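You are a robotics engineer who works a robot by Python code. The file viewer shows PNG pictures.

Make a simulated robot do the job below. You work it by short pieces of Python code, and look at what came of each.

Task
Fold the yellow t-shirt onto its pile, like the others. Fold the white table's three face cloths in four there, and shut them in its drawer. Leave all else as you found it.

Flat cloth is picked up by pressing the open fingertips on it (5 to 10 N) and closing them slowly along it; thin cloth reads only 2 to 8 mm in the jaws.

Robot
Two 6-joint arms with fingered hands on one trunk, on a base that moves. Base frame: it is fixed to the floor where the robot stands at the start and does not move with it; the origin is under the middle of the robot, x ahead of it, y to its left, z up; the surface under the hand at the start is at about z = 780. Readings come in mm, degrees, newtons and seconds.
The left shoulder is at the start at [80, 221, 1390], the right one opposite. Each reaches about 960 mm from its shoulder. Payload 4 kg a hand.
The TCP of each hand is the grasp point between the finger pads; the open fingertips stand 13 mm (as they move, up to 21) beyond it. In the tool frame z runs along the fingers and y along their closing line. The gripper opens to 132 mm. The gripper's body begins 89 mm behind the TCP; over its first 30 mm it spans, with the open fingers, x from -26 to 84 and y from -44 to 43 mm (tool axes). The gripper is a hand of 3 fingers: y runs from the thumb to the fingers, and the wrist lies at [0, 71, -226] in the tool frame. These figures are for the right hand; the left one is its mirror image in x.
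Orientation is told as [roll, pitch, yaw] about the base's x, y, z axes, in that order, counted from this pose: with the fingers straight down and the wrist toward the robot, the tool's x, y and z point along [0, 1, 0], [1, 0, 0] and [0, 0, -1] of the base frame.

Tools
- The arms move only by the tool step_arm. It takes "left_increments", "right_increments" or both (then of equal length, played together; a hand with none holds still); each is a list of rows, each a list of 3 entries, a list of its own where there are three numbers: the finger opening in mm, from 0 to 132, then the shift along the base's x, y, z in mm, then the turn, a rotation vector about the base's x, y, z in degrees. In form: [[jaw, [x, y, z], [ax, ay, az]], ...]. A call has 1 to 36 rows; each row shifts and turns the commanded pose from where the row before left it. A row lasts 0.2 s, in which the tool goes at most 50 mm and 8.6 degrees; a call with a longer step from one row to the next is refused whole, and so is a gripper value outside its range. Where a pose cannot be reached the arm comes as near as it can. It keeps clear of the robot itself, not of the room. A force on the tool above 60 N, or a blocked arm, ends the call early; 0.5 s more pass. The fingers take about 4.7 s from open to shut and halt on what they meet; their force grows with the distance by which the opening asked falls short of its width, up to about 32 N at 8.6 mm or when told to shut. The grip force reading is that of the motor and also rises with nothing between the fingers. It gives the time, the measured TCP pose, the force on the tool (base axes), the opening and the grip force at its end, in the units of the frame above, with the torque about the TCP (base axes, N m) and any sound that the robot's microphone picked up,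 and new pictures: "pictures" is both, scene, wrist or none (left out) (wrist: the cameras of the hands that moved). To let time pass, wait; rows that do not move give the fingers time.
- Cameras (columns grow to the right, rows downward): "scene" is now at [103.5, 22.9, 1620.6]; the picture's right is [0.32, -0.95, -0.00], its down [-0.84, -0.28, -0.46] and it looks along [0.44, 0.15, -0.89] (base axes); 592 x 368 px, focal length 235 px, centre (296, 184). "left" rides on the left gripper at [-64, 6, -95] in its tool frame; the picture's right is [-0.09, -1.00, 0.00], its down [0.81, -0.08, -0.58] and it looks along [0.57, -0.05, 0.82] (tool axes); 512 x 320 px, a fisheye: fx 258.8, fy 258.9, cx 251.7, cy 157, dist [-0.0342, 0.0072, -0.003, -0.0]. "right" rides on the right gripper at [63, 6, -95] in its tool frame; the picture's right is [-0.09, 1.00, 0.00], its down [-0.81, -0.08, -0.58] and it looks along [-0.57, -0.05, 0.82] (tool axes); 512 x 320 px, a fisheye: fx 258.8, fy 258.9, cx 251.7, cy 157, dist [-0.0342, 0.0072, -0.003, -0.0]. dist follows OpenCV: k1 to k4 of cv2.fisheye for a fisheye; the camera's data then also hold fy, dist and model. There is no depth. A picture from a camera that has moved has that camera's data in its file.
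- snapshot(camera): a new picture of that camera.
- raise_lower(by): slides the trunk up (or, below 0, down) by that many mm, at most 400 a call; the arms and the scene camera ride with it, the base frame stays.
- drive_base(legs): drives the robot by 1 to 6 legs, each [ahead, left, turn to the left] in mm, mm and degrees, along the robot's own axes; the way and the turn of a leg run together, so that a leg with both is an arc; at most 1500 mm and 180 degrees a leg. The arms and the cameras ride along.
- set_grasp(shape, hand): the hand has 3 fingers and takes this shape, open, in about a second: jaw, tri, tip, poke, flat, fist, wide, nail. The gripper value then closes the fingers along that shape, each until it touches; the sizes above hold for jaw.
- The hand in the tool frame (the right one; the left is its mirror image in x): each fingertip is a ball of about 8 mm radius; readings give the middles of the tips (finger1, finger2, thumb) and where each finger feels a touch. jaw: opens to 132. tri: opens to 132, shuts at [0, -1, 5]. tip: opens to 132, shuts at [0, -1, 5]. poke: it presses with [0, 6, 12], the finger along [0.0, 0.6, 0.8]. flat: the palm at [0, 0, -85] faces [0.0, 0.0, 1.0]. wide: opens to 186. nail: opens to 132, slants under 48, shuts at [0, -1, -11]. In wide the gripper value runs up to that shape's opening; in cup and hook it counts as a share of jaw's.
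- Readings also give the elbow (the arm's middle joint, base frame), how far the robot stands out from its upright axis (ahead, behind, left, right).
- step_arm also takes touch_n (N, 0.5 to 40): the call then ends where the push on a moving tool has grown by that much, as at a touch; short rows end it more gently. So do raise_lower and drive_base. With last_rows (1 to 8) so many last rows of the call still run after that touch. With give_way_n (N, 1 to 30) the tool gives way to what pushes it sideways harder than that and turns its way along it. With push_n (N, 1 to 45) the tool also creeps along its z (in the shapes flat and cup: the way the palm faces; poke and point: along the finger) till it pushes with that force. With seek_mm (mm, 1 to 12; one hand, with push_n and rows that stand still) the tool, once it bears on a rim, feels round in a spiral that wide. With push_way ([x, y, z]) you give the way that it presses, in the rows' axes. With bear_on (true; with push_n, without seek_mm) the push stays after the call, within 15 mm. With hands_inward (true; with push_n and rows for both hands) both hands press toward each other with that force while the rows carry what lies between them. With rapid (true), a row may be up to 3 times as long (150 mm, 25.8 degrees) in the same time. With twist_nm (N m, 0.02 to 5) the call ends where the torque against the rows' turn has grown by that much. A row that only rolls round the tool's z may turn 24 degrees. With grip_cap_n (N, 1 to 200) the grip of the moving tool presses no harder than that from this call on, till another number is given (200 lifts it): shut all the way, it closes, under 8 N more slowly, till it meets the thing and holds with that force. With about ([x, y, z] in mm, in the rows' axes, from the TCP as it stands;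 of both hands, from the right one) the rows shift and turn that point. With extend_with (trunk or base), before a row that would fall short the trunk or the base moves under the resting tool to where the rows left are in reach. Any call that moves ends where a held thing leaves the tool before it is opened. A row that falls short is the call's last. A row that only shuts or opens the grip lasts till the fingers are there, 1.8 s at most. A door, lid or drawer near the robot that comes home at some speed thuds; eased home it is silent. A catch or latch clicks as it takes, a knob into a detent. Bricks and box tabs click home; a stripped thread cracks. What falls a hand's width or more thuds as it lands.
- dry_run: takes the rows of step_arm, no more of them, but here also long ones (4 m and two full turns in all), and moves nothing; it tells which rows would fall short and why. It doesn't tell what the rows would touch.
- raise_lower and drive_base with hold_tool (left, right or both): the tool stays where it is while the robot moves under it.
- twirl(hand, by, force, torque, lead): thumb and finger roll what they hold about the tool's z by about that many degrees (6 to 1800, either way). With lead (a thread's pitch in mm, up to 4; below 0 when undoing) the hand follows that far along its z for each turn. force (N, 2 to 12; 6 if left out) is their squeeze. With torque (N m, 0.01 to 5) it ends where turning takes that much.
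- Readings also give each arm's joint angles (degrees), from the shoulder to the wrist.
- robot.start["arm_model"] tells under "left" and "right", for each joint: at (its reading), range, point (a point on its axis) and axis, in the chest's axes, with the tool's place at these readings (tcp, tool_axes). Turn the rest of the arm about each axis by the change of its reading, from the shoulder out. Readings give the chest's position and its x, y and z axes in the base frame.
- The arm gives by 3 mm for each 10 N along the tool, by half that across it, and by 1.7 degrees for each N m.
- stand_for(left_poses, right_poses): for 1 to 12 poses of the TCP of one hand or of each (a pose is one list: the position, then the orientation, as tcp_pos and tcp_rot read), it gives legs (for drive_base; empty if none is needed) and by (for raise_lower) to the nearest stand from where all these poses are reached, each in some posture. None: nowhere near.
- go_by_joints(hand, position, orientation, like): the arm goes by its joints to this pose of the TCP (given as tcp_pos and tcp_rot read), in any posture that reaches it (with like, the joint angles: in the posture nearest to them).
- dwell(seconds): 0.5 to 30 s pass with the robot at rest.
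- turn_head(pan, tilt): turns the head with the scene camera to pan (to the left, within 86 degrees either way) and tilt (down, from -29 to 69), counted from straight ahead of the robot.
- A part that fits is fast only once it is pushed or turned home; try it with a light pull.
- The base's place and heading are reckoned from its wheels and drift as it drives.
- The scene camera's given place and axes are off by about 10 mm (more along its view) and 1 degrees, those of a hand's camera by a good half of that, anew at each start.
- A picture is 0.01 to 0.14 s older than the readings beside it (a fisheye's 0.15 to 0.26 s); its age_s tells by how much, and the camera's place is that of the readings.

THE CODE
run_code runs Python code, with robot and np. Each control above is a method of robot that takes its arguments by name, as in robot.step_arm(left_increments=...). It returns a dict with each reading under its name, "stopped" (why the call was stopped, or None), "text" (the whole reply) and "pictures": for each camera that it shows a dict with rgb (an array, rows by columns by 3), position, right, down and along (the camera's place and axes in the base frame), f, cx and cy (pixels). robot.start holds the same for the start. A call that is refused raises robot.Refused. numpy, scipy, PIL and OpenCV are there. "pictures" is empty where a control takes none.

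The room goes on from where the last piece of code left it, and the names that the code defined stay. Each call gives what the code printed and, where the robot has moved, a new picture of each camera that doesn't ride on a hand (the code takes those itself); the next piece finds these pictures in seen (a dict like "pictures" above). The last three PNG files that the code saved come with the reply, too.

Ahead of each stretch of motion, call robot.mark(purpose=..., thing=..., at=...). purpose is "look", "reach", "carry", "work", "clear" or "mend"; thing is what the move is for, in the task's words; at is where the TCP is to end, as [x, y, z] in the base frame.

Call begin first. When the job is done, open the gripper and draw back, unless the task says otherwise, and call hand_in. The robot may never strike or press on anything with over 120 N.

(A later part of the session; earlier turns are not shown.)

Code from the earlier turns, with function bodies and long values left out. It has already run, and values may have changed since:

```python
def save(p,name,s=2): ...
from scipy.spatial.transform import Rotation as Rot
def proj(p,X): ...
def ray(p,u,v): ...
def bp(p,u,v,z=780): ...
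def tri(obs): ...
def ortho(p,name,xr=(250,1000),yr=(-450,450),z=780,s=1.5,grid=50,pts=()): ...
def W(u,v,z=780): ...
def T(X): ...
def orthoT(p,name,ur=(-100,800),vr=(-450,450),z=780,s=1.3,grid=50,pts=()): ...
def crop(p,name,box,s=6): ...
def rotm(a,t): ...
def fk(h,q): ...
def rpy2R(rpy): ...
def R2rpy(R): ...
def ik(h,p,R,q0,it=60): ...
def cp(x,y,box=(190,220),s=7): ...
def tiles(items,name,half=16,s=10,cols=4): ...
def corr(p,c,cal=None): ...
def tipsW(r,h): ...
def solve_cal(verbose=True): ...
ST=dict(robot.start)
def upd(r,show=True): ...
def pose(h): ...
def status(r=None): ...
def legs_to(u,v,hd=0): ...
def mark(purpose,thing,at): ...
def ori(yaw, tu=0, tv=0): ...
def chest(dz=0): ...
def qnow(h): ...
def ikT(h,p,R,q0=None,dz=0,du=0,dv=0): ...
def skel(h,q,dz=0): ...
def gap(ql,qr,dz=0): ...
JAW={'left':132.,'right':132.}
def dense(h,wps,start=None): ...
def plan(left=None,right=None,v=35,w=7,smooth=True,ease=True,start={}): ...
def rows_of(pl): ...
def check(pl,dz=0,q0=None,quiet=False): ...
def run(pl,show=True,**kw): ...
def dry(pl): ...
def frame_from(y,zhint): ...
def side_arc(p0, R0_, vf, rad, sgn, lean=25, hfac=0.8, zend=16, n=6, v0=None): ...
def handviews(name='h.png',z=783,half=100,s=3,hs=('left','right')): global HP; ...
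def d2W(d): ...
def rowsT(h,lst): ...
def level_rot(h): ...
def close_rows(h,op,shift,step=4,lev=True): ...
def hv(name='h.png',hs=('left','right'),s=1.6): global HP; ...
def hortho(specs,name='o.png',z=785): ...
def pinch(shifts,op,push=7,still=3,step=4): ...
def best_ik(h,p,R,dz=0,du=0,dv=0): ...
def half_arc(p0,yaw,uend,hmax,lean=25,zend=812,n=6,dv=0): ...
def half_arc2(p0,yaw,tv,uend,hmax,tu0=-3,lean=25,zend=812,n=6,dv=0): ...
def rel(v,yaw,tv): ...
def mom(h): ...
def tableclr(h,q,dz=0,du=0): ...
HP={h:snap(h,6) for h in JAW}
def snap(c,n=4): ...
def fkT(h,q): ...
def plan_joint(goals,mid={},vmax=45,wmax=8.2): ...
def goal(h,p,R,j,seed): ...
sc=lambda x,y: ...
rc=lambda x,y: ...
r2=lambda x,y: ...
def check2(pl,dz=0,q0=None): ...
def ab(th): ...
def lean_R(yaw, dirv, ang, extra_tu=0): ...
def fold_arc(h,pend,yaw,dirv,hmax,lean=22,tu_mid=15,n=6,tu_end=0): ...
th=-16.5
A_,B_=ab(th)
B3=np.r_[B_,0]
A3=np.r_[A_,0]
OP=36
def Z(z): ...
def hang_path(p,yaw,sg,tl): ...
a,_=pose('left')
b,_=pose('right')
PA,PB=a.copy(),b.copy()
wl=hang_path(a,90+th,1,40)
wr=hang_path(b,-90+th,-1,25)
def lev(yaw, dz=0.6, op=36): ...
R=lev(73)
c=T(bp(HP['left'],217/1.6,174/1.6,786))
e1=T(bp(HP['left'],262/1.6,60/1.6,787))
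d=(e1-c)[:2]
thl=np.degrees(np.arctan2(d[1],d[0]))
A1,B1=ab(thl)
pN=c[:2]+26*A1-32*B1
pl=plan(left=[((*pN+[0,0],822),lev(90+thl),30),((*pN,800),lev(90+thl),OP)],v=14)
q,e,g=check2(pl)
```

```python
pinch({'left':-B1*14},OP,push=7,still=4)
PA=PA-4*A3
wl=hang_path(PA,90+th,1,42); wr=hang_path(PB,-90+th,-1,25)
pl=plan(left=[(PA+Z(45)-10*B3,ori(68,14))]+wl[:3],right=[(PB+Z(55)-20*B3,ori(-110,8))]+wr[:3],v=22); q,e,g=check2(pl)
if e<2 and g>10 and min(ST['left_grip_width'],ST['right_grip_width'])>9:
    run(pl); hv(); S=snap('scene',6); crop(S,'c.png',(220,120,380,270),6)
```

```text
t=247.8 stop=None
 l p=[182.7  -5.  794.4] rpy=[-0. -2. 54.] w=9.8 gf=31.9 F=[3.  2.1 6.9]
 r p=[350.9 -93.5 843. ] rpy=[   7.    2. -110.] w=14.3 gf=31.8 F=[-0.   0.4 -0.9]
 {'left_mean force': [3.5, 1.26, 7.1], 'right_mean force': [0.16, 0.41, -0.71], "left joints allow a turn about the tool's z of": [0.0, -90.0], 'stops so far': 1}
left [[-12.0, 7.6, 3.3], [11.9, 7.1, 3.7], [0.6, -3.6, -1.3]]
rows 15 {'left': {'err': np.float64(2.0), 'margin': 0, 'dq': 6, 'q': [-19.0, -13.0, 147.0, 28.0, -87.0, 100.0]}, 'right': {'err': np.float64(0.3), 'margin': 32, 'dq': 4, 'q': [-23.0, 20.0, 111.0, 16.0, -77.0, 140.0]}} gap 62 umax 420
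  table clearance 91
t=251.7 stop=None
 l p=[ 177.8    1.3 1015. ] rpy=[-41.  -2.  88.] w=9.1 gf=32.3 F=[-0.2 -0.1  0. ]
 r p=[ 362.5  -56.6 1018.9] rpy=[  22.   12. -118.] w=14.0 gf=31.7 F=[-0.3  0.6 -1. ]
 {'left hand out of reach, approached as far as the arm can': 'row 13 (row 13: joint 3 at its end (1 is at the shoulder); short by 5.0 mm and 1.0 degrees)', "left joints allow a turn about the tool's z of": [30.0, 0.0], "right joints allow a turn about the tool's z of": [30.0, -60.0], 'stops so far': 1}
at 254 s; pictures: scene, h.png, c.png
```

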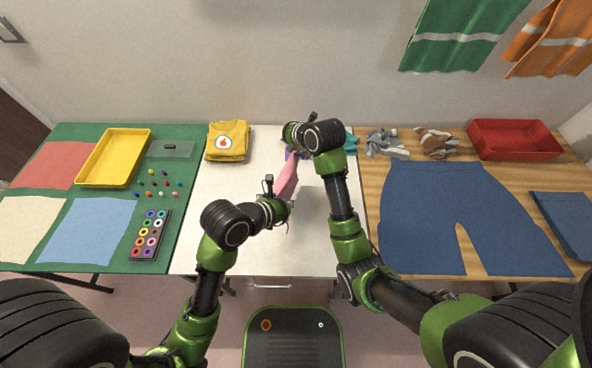

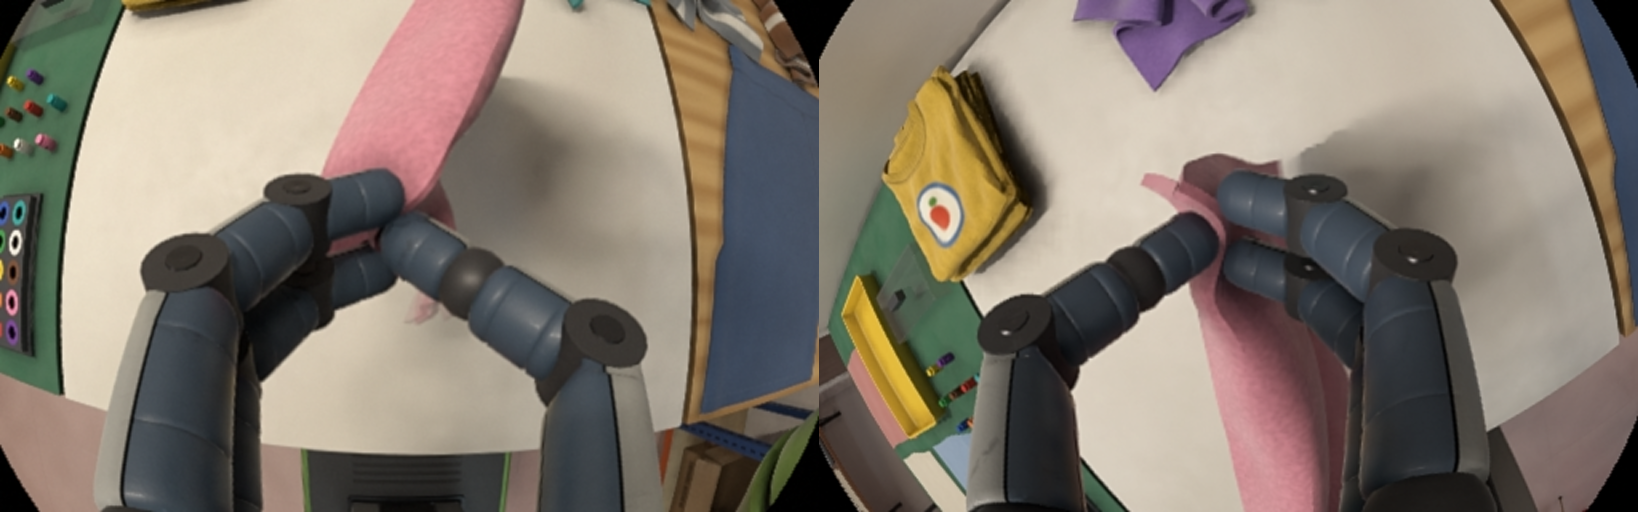

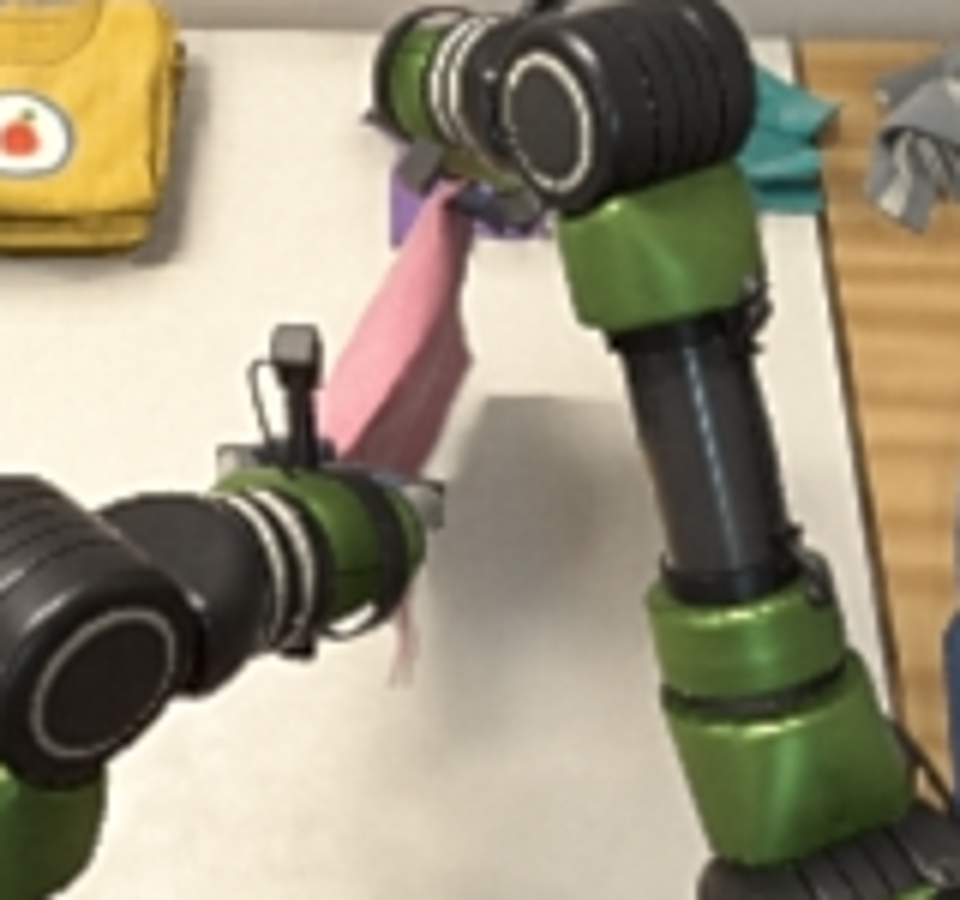

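```python
def P2(b,z,tl,tr,yl,yr): return (np.r_[PA[:2]+b*B_,z],ori(yl,tl)),(np.r_[PB[:2]+b*B_,z],ori(yr,tr))
W2=[P2(0,985,38,22,86,-119),P2(-60,938,32,18,82,-116),P2(-115,890,24,12,78,-112),P2(-140,862,18,8,75,-109)]
pl=plan(left=[w[0] for w in W2],right=[w[1] for w in W2],v=17); q,e,g=check2(pl)
if e<6 and g>10:
    run(pl); hv(); S=snap('scene',6); orthoT(S,'o.png',ur=(20,480),vr=(-320,160),z=786,s=2)
```

```text
rows 16 {'left': {'err': np.float64(0.3), 'margin': 1, 'dq': 3, 'q': [-45.0, -1.0, 116.0, 23.0, -83.0, 116.0]}, 'right': {'err': np.float64(0.3), 'margin': 25, 'dq': 2, 'q': [2.0, 10.0, 102.0, 38.0, -90.0, 113.0]}} gap 42 umax 392
  table clearance 148
t=259.0 stop=None
 l p=[ 133.5 -146.5  861.4] rpy=[-17.  -5.  76.] w=8.8 gf=31.8 F=[ 0.7  1.1 -0.3]
 r p=[ 316.7 -209.9  862.1] rpy=[   8.    3. -109.] w=14.0 gf=31.7 F=[ 0.1 -0.1 -0.7]
 {"left joints allow a turn about the tool's z of": [50.0, -50.0], "right joints allow a turn about the tool's z of": [50.0, -40.0], 'stops so far': 1}
at 259 s; pictures: scene, h.png, o.png
```

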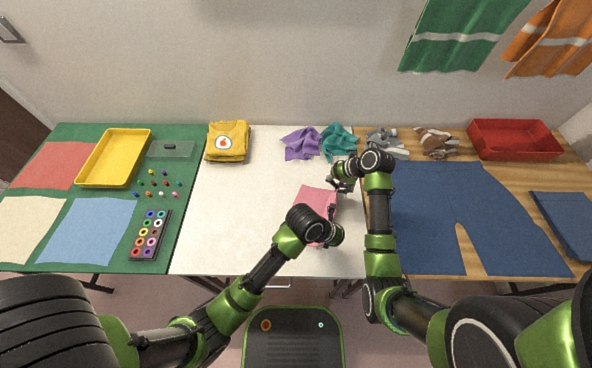

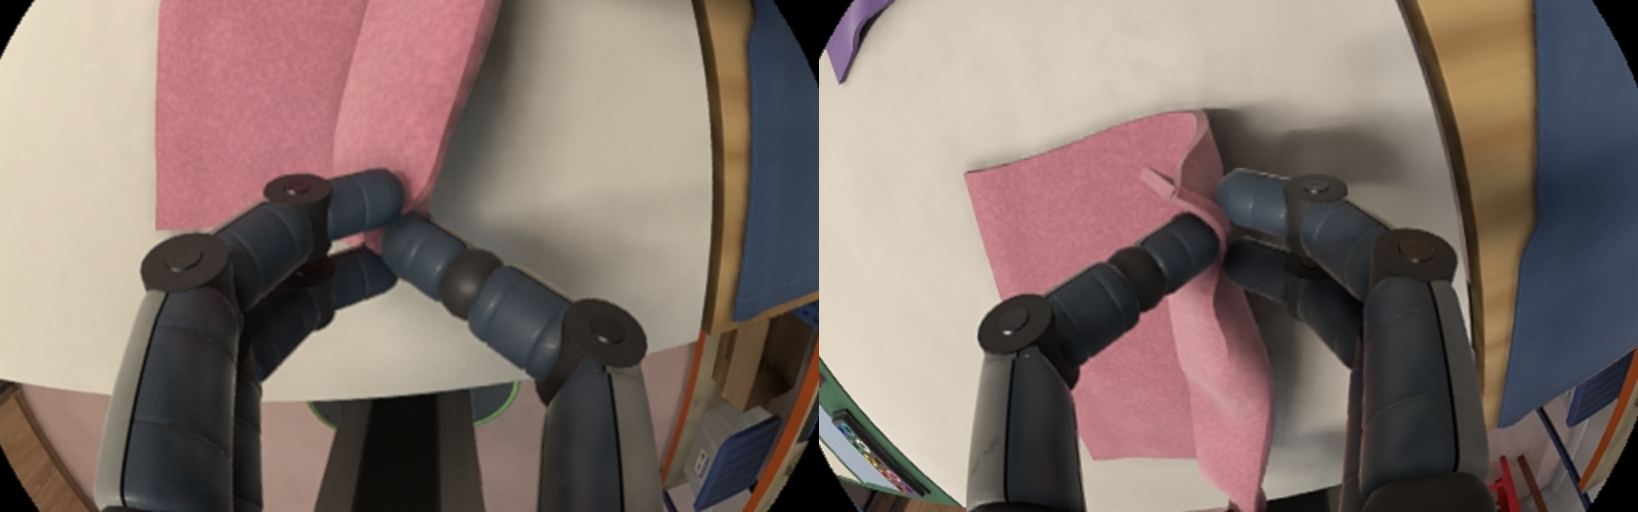

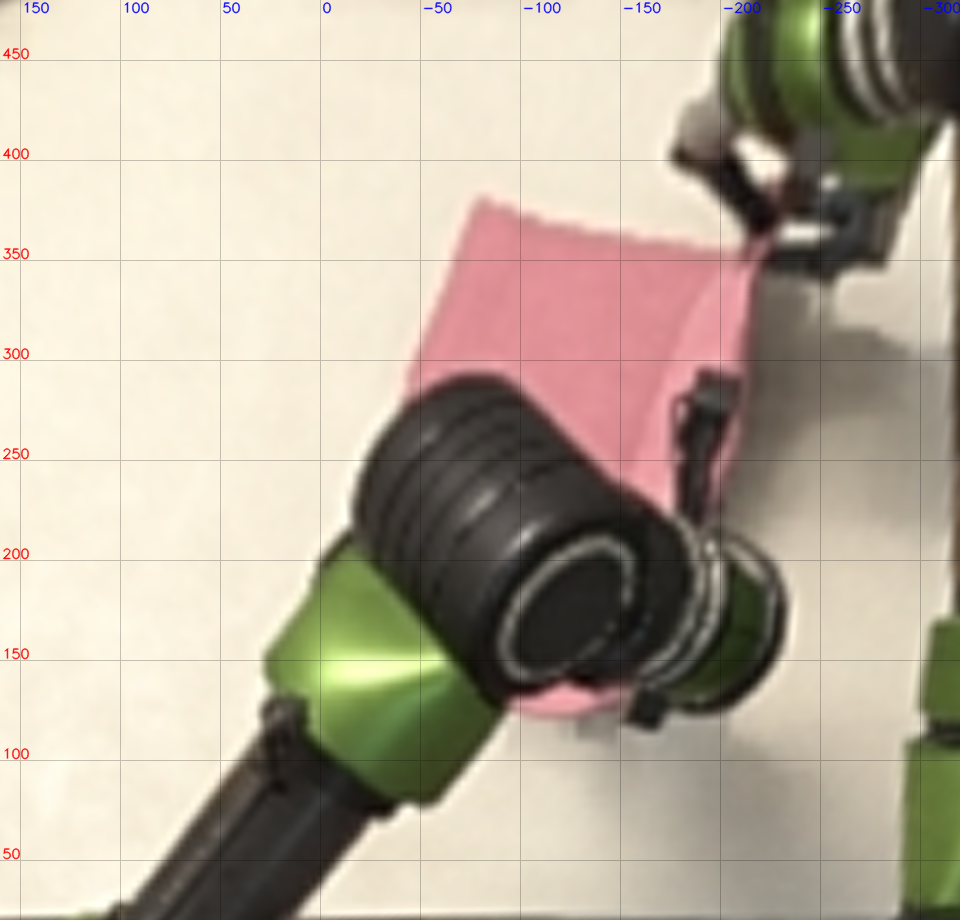

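```python
cN=T(bp(HP['left'],155/1.6,230/1.6,786))[:2]; cF=T(bp(HP['right'],146/1.6,172/1.6,786))[:2]; cN2=T(bp(HP['right'],273/1.6,460/1.6,786))[:2]
d=cF-cN; th=np.degrees(np.arctan2(d[1],d[0])); print(cN,cN2,cF,th,np.linalg.norm(d)); A_,B_=ab(th); B3=np.r_[B_,0]; A3=np.r_[A_,0]
mid=(cN+cF)/2; eN=mid-96*A_-42*B_; eF=mid+96*A_-42*B_
a,_=pose('left'); b,_=pose('right')
def back(p,e,yaw): 
    e3=np.r_[e,0]; return [(np.r_[(p[:2]+e)/2,856],ori(yaw,10)),(e3+Z(828)+2*B3,ori(yaw,4)),(e3+Z(806),ori(yaw,0))]
pl=plan(left=back(a,eN,90+th),right=back(b,eF,-90+th),v=14); q,e,g=check2(pl)
if e<3 and g>10:
    run(pl); handviews(s=3.5,z=787)
```

```text
[139.21404791  -6.49135186] [131.71632493   1.66796237] [378.01823876 -75.3508439 ] -16.084983662805183 248.53384319314895
rows 12 {'left': {'err': np.float64(0.3), 'margin': 18, 'dq': 3, 'q': [-25.0, 1.0, 104.0, 40.0, -97.0, 106.0]}, 'right': {'err': np.float64(0.3), 'margin': 26, 'dq': 3, 'q': [-10.0, 19.0, 82.0, 35.0, -81.0, 118.0]}} gap 45 umax 422
  table clearance 97
t=261.8 stop=None
 l p=[154.  -54.2 806.9] rpy=[-0. -0. 74.] w=8.8 gf=32.1 F=[1.7 0.9 1.1]
 r p=[ 339.3 -106.3  806.7] rpy=[   0.   -0. -106.] w=13.6 gf=31.7 F=[-0.8  0.7  2. ]
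 {"left joints allow a turn about the tool's z of": [30.0, -60.0], "right joints allow a turn about the tool's z of": [50.0, -60.0], 'stops so far': 1}
at 262 s; pictures: scene, h.png
```

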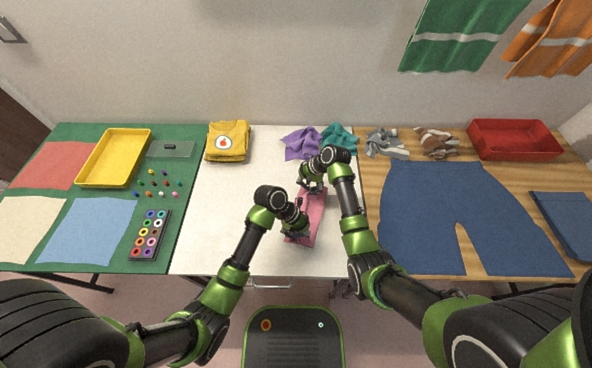

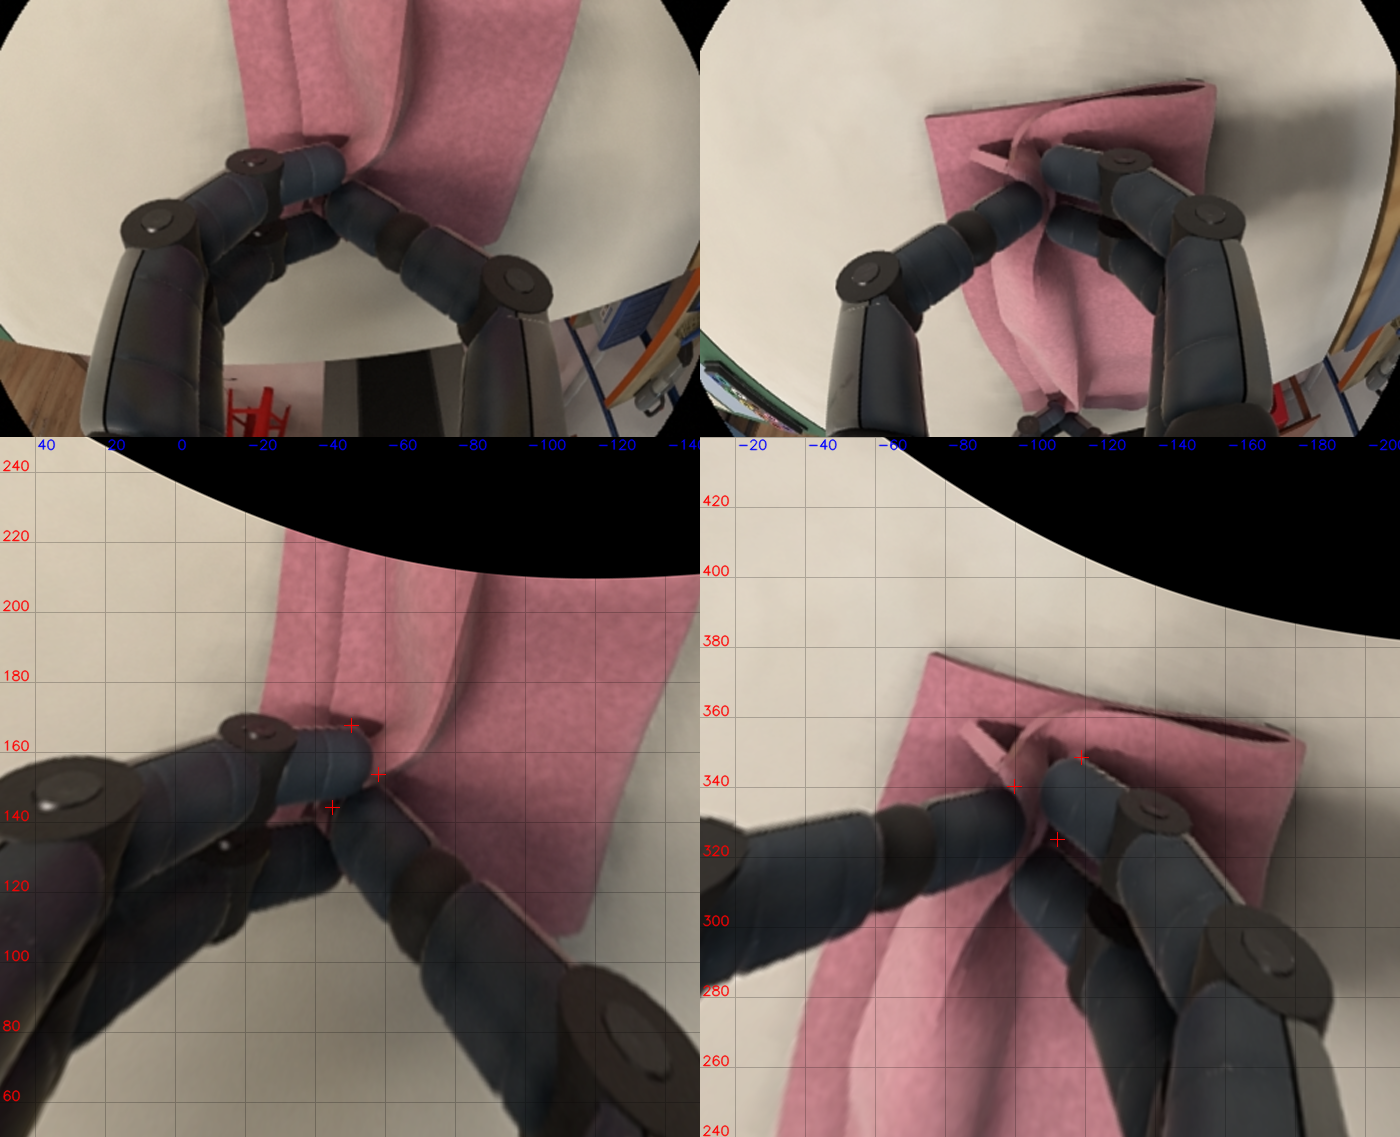

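```python
a,_=pose('left'); b,_=pose('right')
mark('clear','pink face cloth',(339,-106,870))
JAW['left']=9; JAW['right']=13
pl=plan(left=[(a+Z(2)-2*B3,None,40),(a+Z(50),ori(80,12),42)],right=[(b+Z(2)-2*B3,None,42),(b+Z(50),ori(-110,6),42)],v=16); q,e,g=check2(pl)
if e<3 and g>10:
    run(pl); handviews(s=3.5,z=789)
```

```text
rows 11 {'left': {'err': np.float64(0.1), 'margin': 18, 'dq': 4, 'q': [-28.0, -5.0, 119.0, 33.0, -91.0, 111.0]}, 'right': {'err': np.float64(0.1), 'margin': 33, 'dq': 4, 'q': [-11.0, 16.0, 94.0, 32.0, -82.0, 123.0]}} gap 64 umax 422
  table clearance 98
t=265.8 stop=None
 l p=[154.5 -54.4 856.2] rpy=[-11.  -2.  80.] w=40.6 gf=0.0 F=[ 0.3  0.9 -0.5]
 r p=[ 340.  -106.7  855.9] rpy=[   5.    2. -110.] w=40.9 gf=0.0 F=[-0.3  0.1 -1.1]
 {"left joints allow a turn about the tool's z of": [30.0, -50.0], "right joints allow a turn about the tool's z of": [40.0, -50.0], 'stops so far': 1}
at 266 s; pictures: scene, h.png
```

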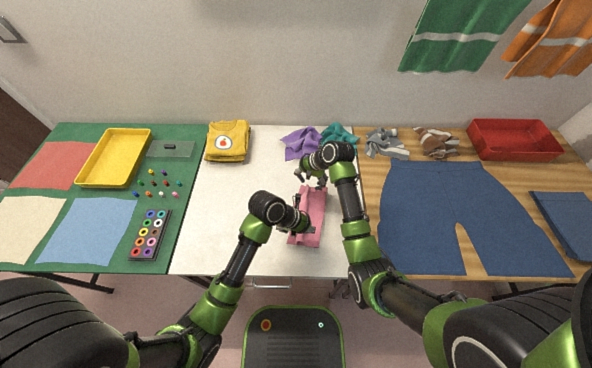

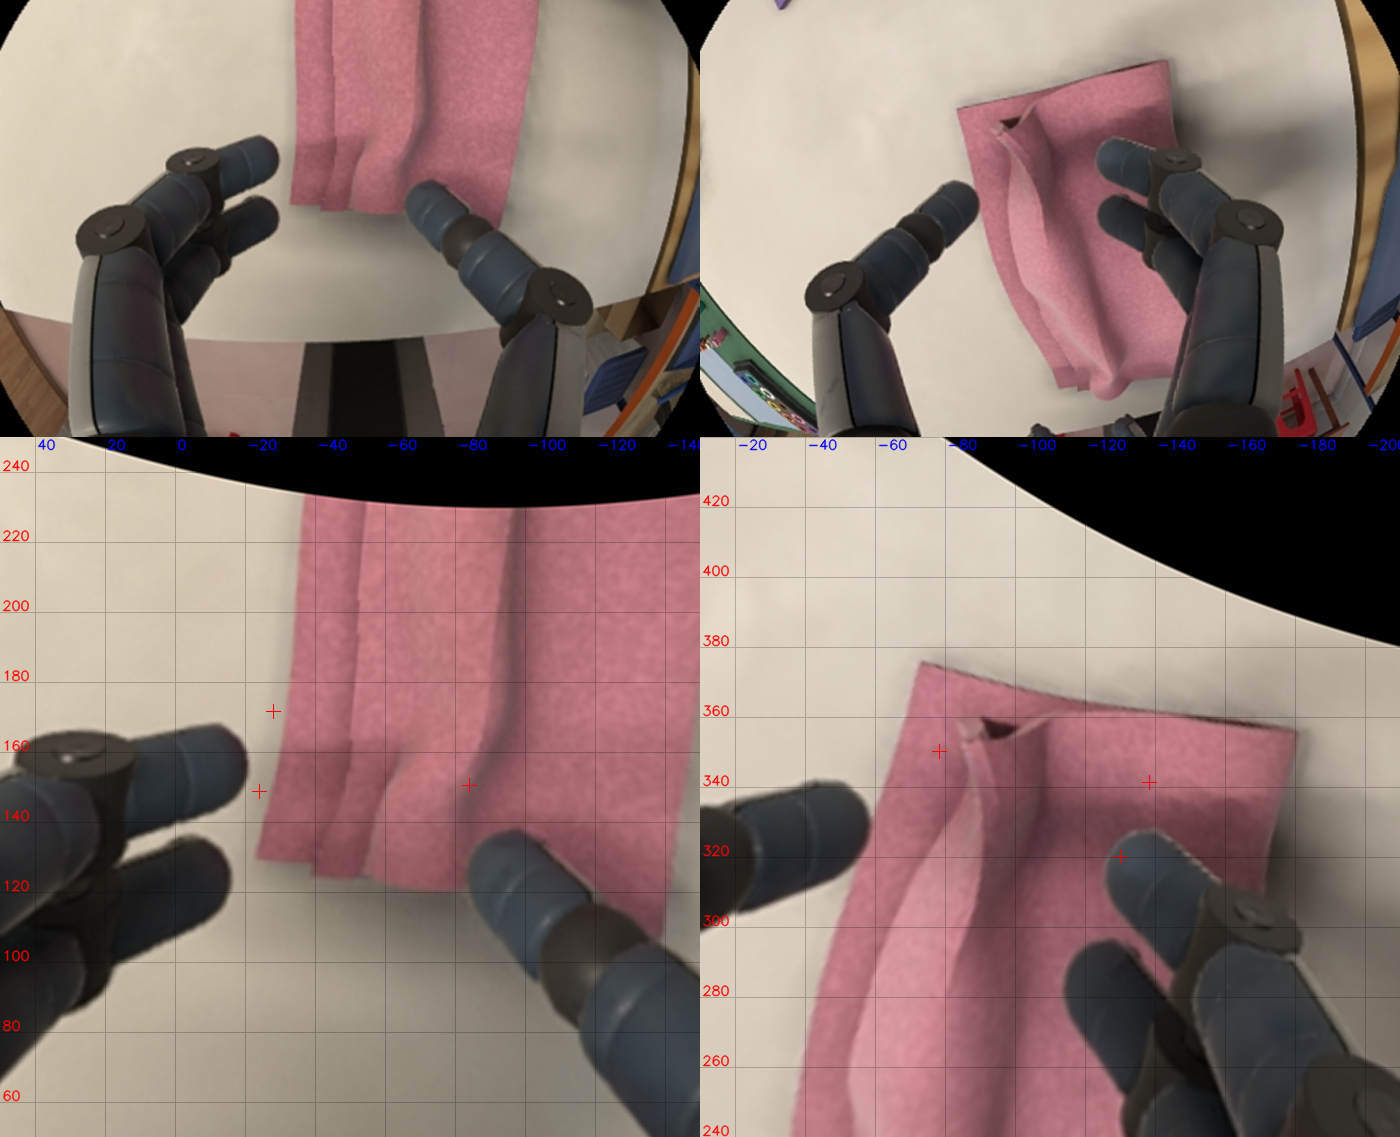

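```python
mark('mend','pink face cloth',(322,-97,805))
rl=np.array([166.,-70]); rr=np.array([322.,-96])
pl=plan(left=[((*rl,830),ori(82,3),42),((*rl,805),ori(82),42),((*rl,804),None,20),((*rl,803),None,0),(None,None,0)],
        right=[((*rr,830),ori(-106),42),((*rr,805),ori(-106),42),((*rr,804),None,20),((*rr,803),None,0),(None,None,0)],v=14); q,e,g=check2(pl)
if e<3 and g>10:
    run(pl); hv('h1.png')
    a,_=pose('left'); b,_=pose('right')
    pl=plan(left=[(a+Z(30)-14*B3,ori(82,4,-10),0)],right=[(b+Z(30)-12*B3,ori(-106,2,-8),0)],v=10); q,e,g=check2(pl)
    if e<3 and g>5: run(pl); hv()
```

```text
rows 14 {'left': {'err': np.float64(0.3), 'margin': 23, 'dq': 4, 'q': [-27.0, 2.0, 103.0, 38.0, -91.0, 113.0]}, 'right': {'err': np.float64(0.3), 'margin': 31, 'dq': 3, 'q': [-12.0, 16.0, 85.0, 35.0, -81.0, 119.0]}} gap 30 umax 409
  table clearance 94
t=269.7 stop=None
 l p=[165.9 -70.4 803.1] rpy=[-0.  0. 82.] w=15.7 gf=32.1 F=[0.9 1.3 0.3]
 r p=[321.  -96.6 803.2] rpy=[   0.    0. -106.] w=14.3 gf=32.1 F=[ 0.   0.2 -0.2]
 {"left joints allow a turn about the tool's z of": [40.0, -50.0], "right joints allow a turn about the tool's z of": [40.0, -60.0], 'stops so far': 1}
rows 6 {'left': {'err': np.float64(0.2), 'margin': 25, 'dq': 2, 'q': [-25.0, -2.0, 110.0, 46.0, -87.0, 110.0]}, 'right': {'err': np.float64(0.3), 'margin': 29, 'dq': 2, 'q': [-15.0, 16.0, 91.0, 26.0, -86.0, 123.0]}} gap 29 umax 403
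  table clearance 97
t=271.4 stop=None
 l p=[162.  -83.3 832.9] rpy=[-5.  9. 82.] w=15.4 gf=31.8 F=[ 1.5  1.6 -0.1]
 r p=[ 318.5 -107.8  833.2] rpy=[   4.   -7. -106.] w=14.3 gf=32.4 F=[-0.3 -0.2 -0.3]
 {"left joints allow a turn about the tool's z of": [40.0, -50.0], "right joints allow a turn about the tool's z of": [40.0, -50.0], 'stops so far': 1}
at 271 s; pictures: scene, h1.png, h.png
```

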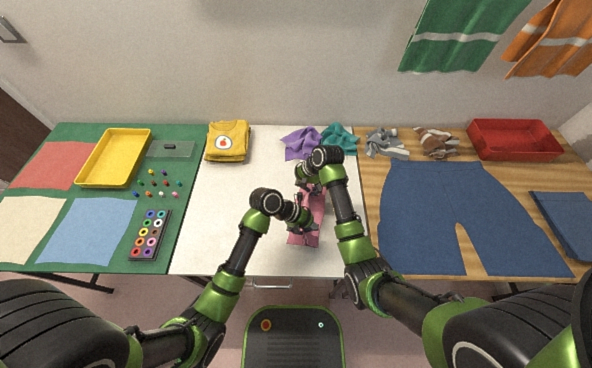

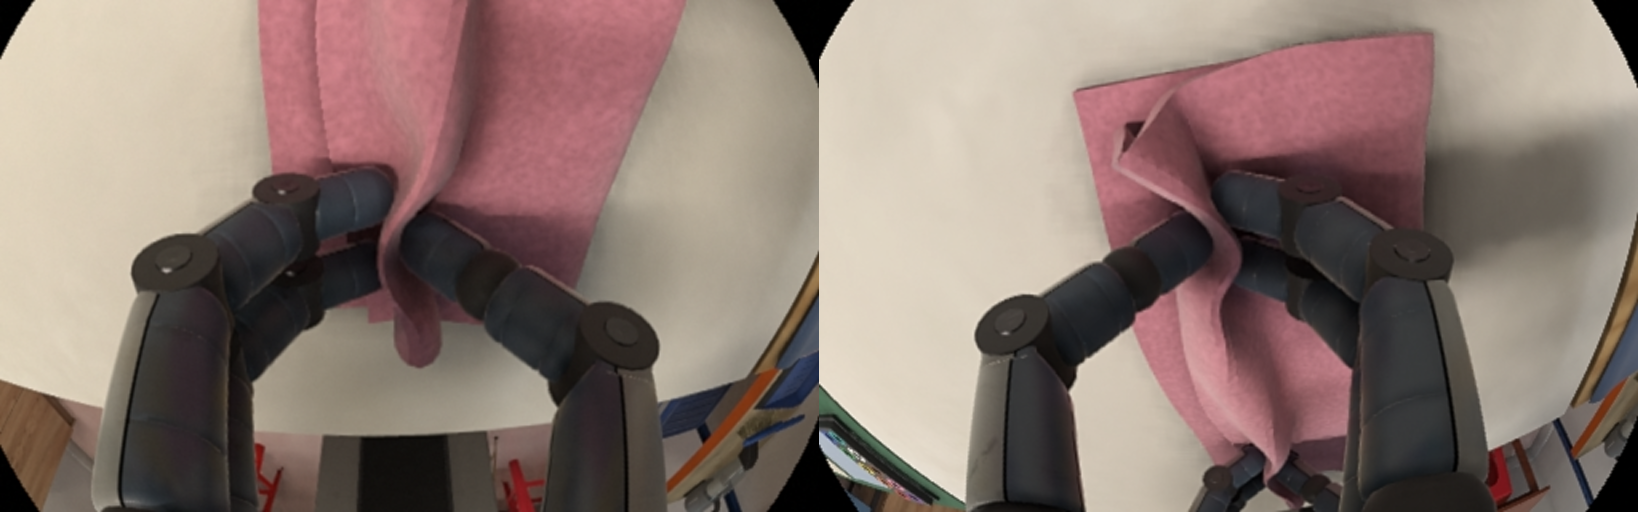

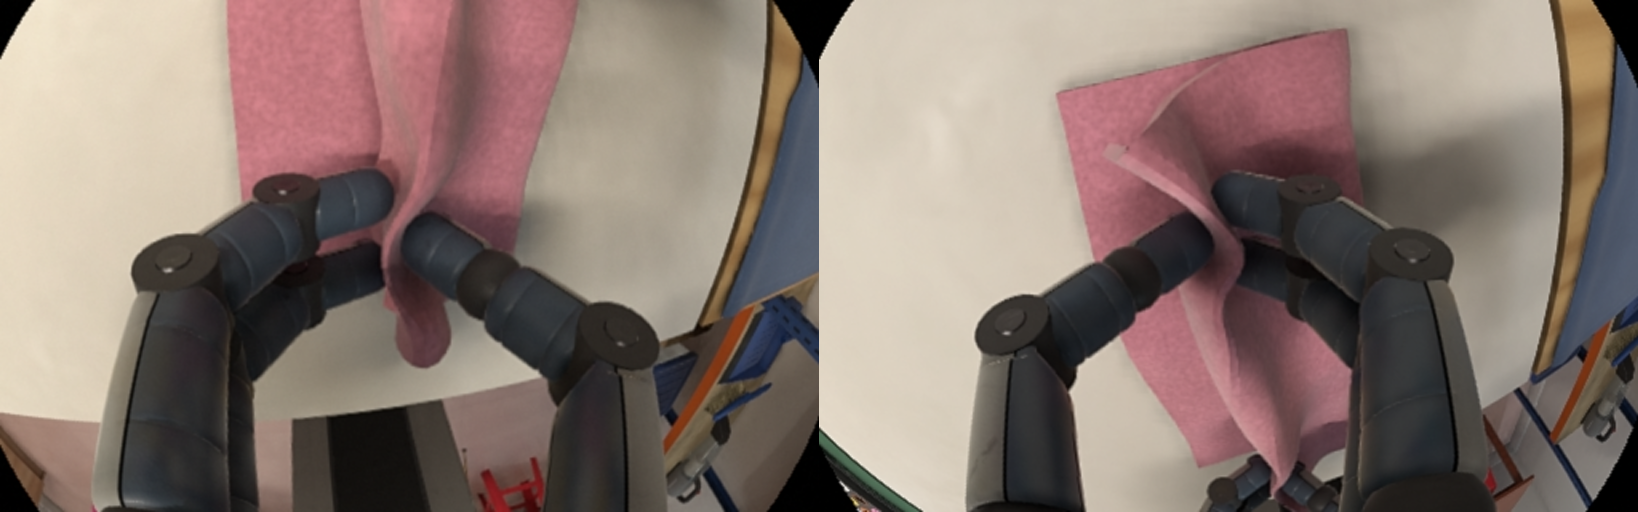

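```python
a,_=pose('left'); b,_=pose('right'); JAW['left']=JAW['right']=0
wl=[(a+Z(6)+4*B3,lean_R(82,B_,28,8),0),(a+Z(10)+10*B3,None,14),(a+Z(22)+22*B3,None,44),(a+Z(50)+30*B3,ori(88,14),44)]
wr=[(b+Z(6)+4*B3,lean_R(-106,B_,30,4),0),(b+Z(10)+10*B3,None,14),(b+Z(22)+22*B3,None,44),(b+Z(50)+20*B3,ori(-112,8,10),44)]
pl=plan(left=wl,right=wr,v=16,w=6); q,e,g=check2(pl)
if e<3 and g>5: run(pl); handviews(s=3.5,z=789)
```

```text
rows 21 {'left': {'err': np.float64(0.2), 'margin': 17, 'dq': 7, 'q': [-28.0, -4.0, 122.0, 30.0, -88.0, 118.0]}, 'right': {'err': np.float64(0.2), 'margin': 30, 'dq': 7, 'q': [-9.0, 12.0, 101.0, 41.0, -79.0, 126.0]}} gap 34 umax 397
  table clearance 112
t=276.2 stop=None
 l p=[170.4 -54.3 882.7] rpy=[-14.  -0.  88.] w=43.0 gf=0.2 F=[ 0.7  0.7 -0.2]
 r p=[323.7 -88.5 883.1] rpy=[   4.   12. -111.] w=43.0 gf=0.1 F=[ 0.1  0.3 -0.6]
 {"left joints allow a turn about the tool's z of": [40.0, -50.0], "right joints allow a turn about the tool's z of": [40.0, -60.0], 'stops so far': 1}
at 276 s; pictures: scene, h.png
```

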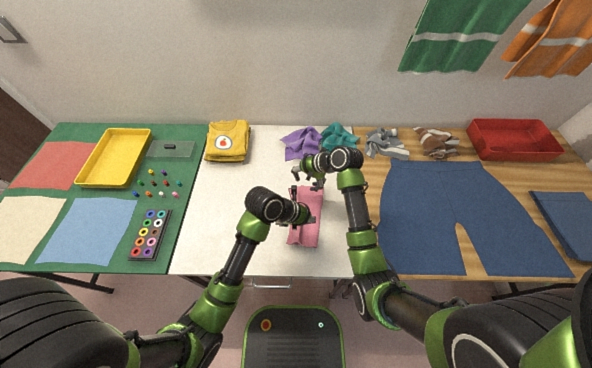

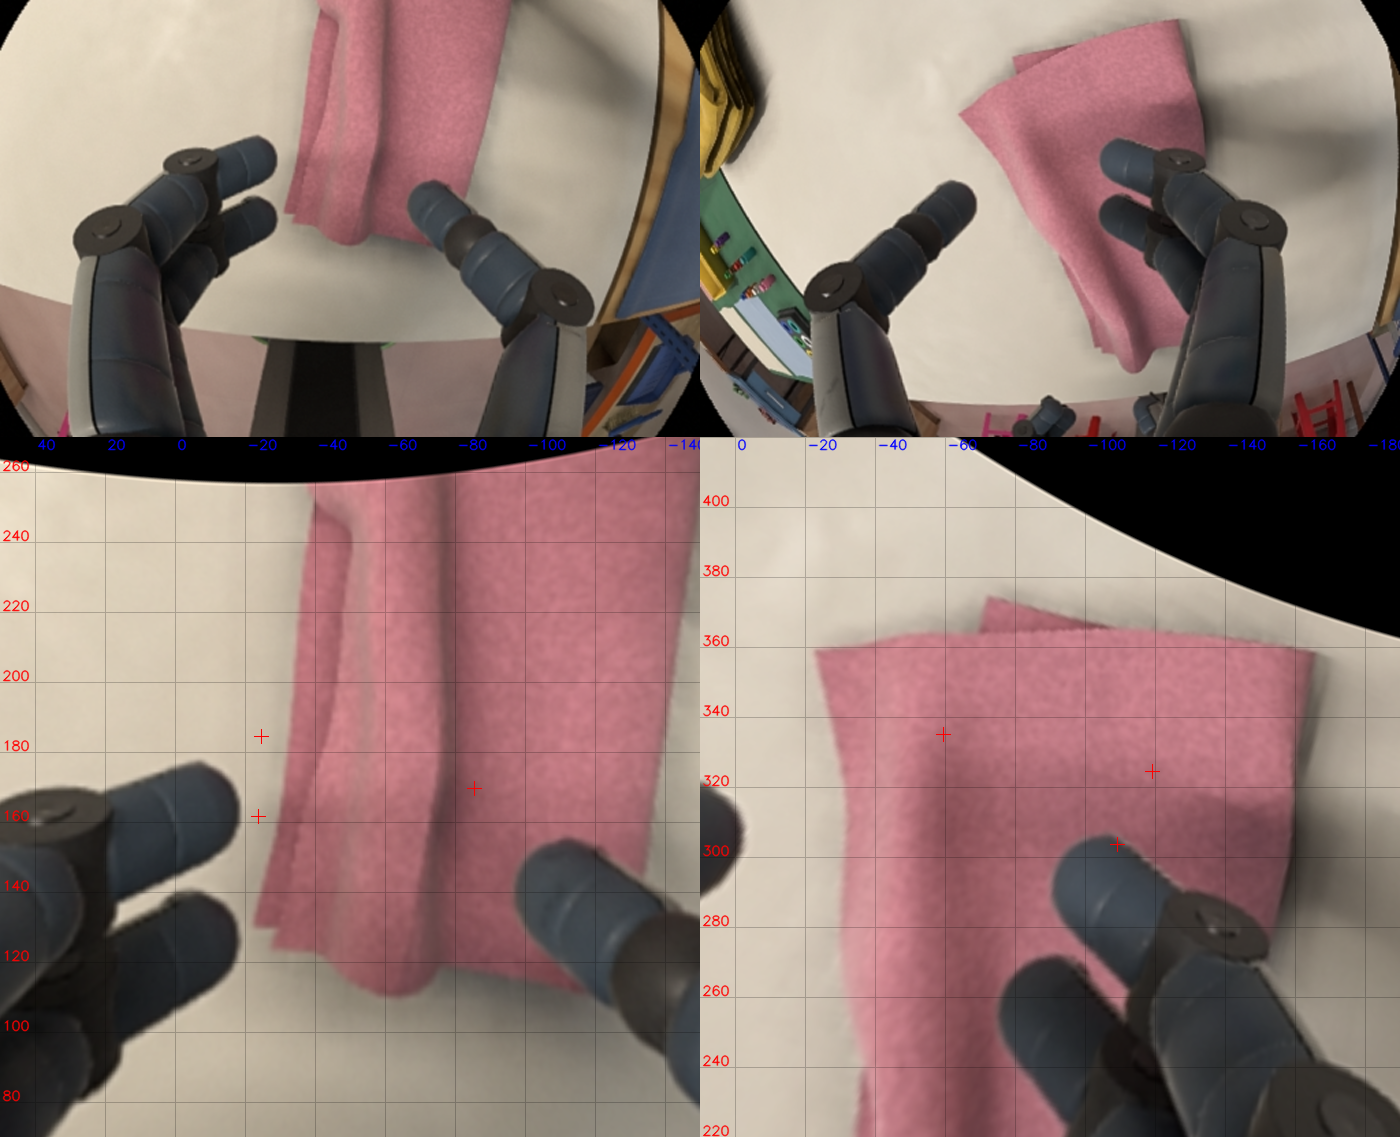

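```python
S=snap('scene',6)
for n,obs in dict(ridgeEnd=[(HP['left'],350*512/700,243*512/700),(HP['right'],432*512/700,372*512/700)]).items():
    X,e=tri(obs); print(n,T(X).round(),np.round(e,1).tolist())
rl=np.array([160.,-58]); OPR=30; rr=np.array([338.,-27-5-23])
pl=plan(left=[((*rl,832),ori(85,3),42),((*rl,805),ori(85),42)],right=[((*rr,830),lev(-90,0.6,30),OPR),((*rr,801),lev(-90,0.6,30),OPR)],v=14); q,e,g=check2(pl)
if e<3 and g>10:
    run(pl); handviews(s=3.5,z=788)
```

```text
ridgeEnd [128. -61. 822.] [[-1.7, -1.2], [1.2, 0.5]]
rows 9 {'left': {'err': np.float64(0.3), 'margin': 24, 'dq': 3, 'q': [-26.0, 0.0, 106.0, 37.0, -90.0, 115.0]}, 'right': {'err': np.float64(0.3), 'margin': 26, 'dq': 5, 'q': [-16.0, 24.0, 73.0, 36.0, -86.0, 108.0]}} gap 34 umax 425
  table clearance 92
t=278.5 stop=None
 l p=[160.1 -57.5 805.3] rpy=[-0. -0. 85.] w=43.0 gf=0.0 F=[ 0.8  0.9 -0.2]
 r p=[338.5 -54.7 801.1] rpy=[  0.  -2. -90.] w=30.4 gf=0.1 F=[-0.1 -0.3  0.5]
 {"left joints allow a turn about the tool's z of": [40.0, -50.0], "right joints allow a turn about the tool's z of": [60.0, -60.0], 'stops so far': 1}
at 278 s; pictures: scene, h.png
```

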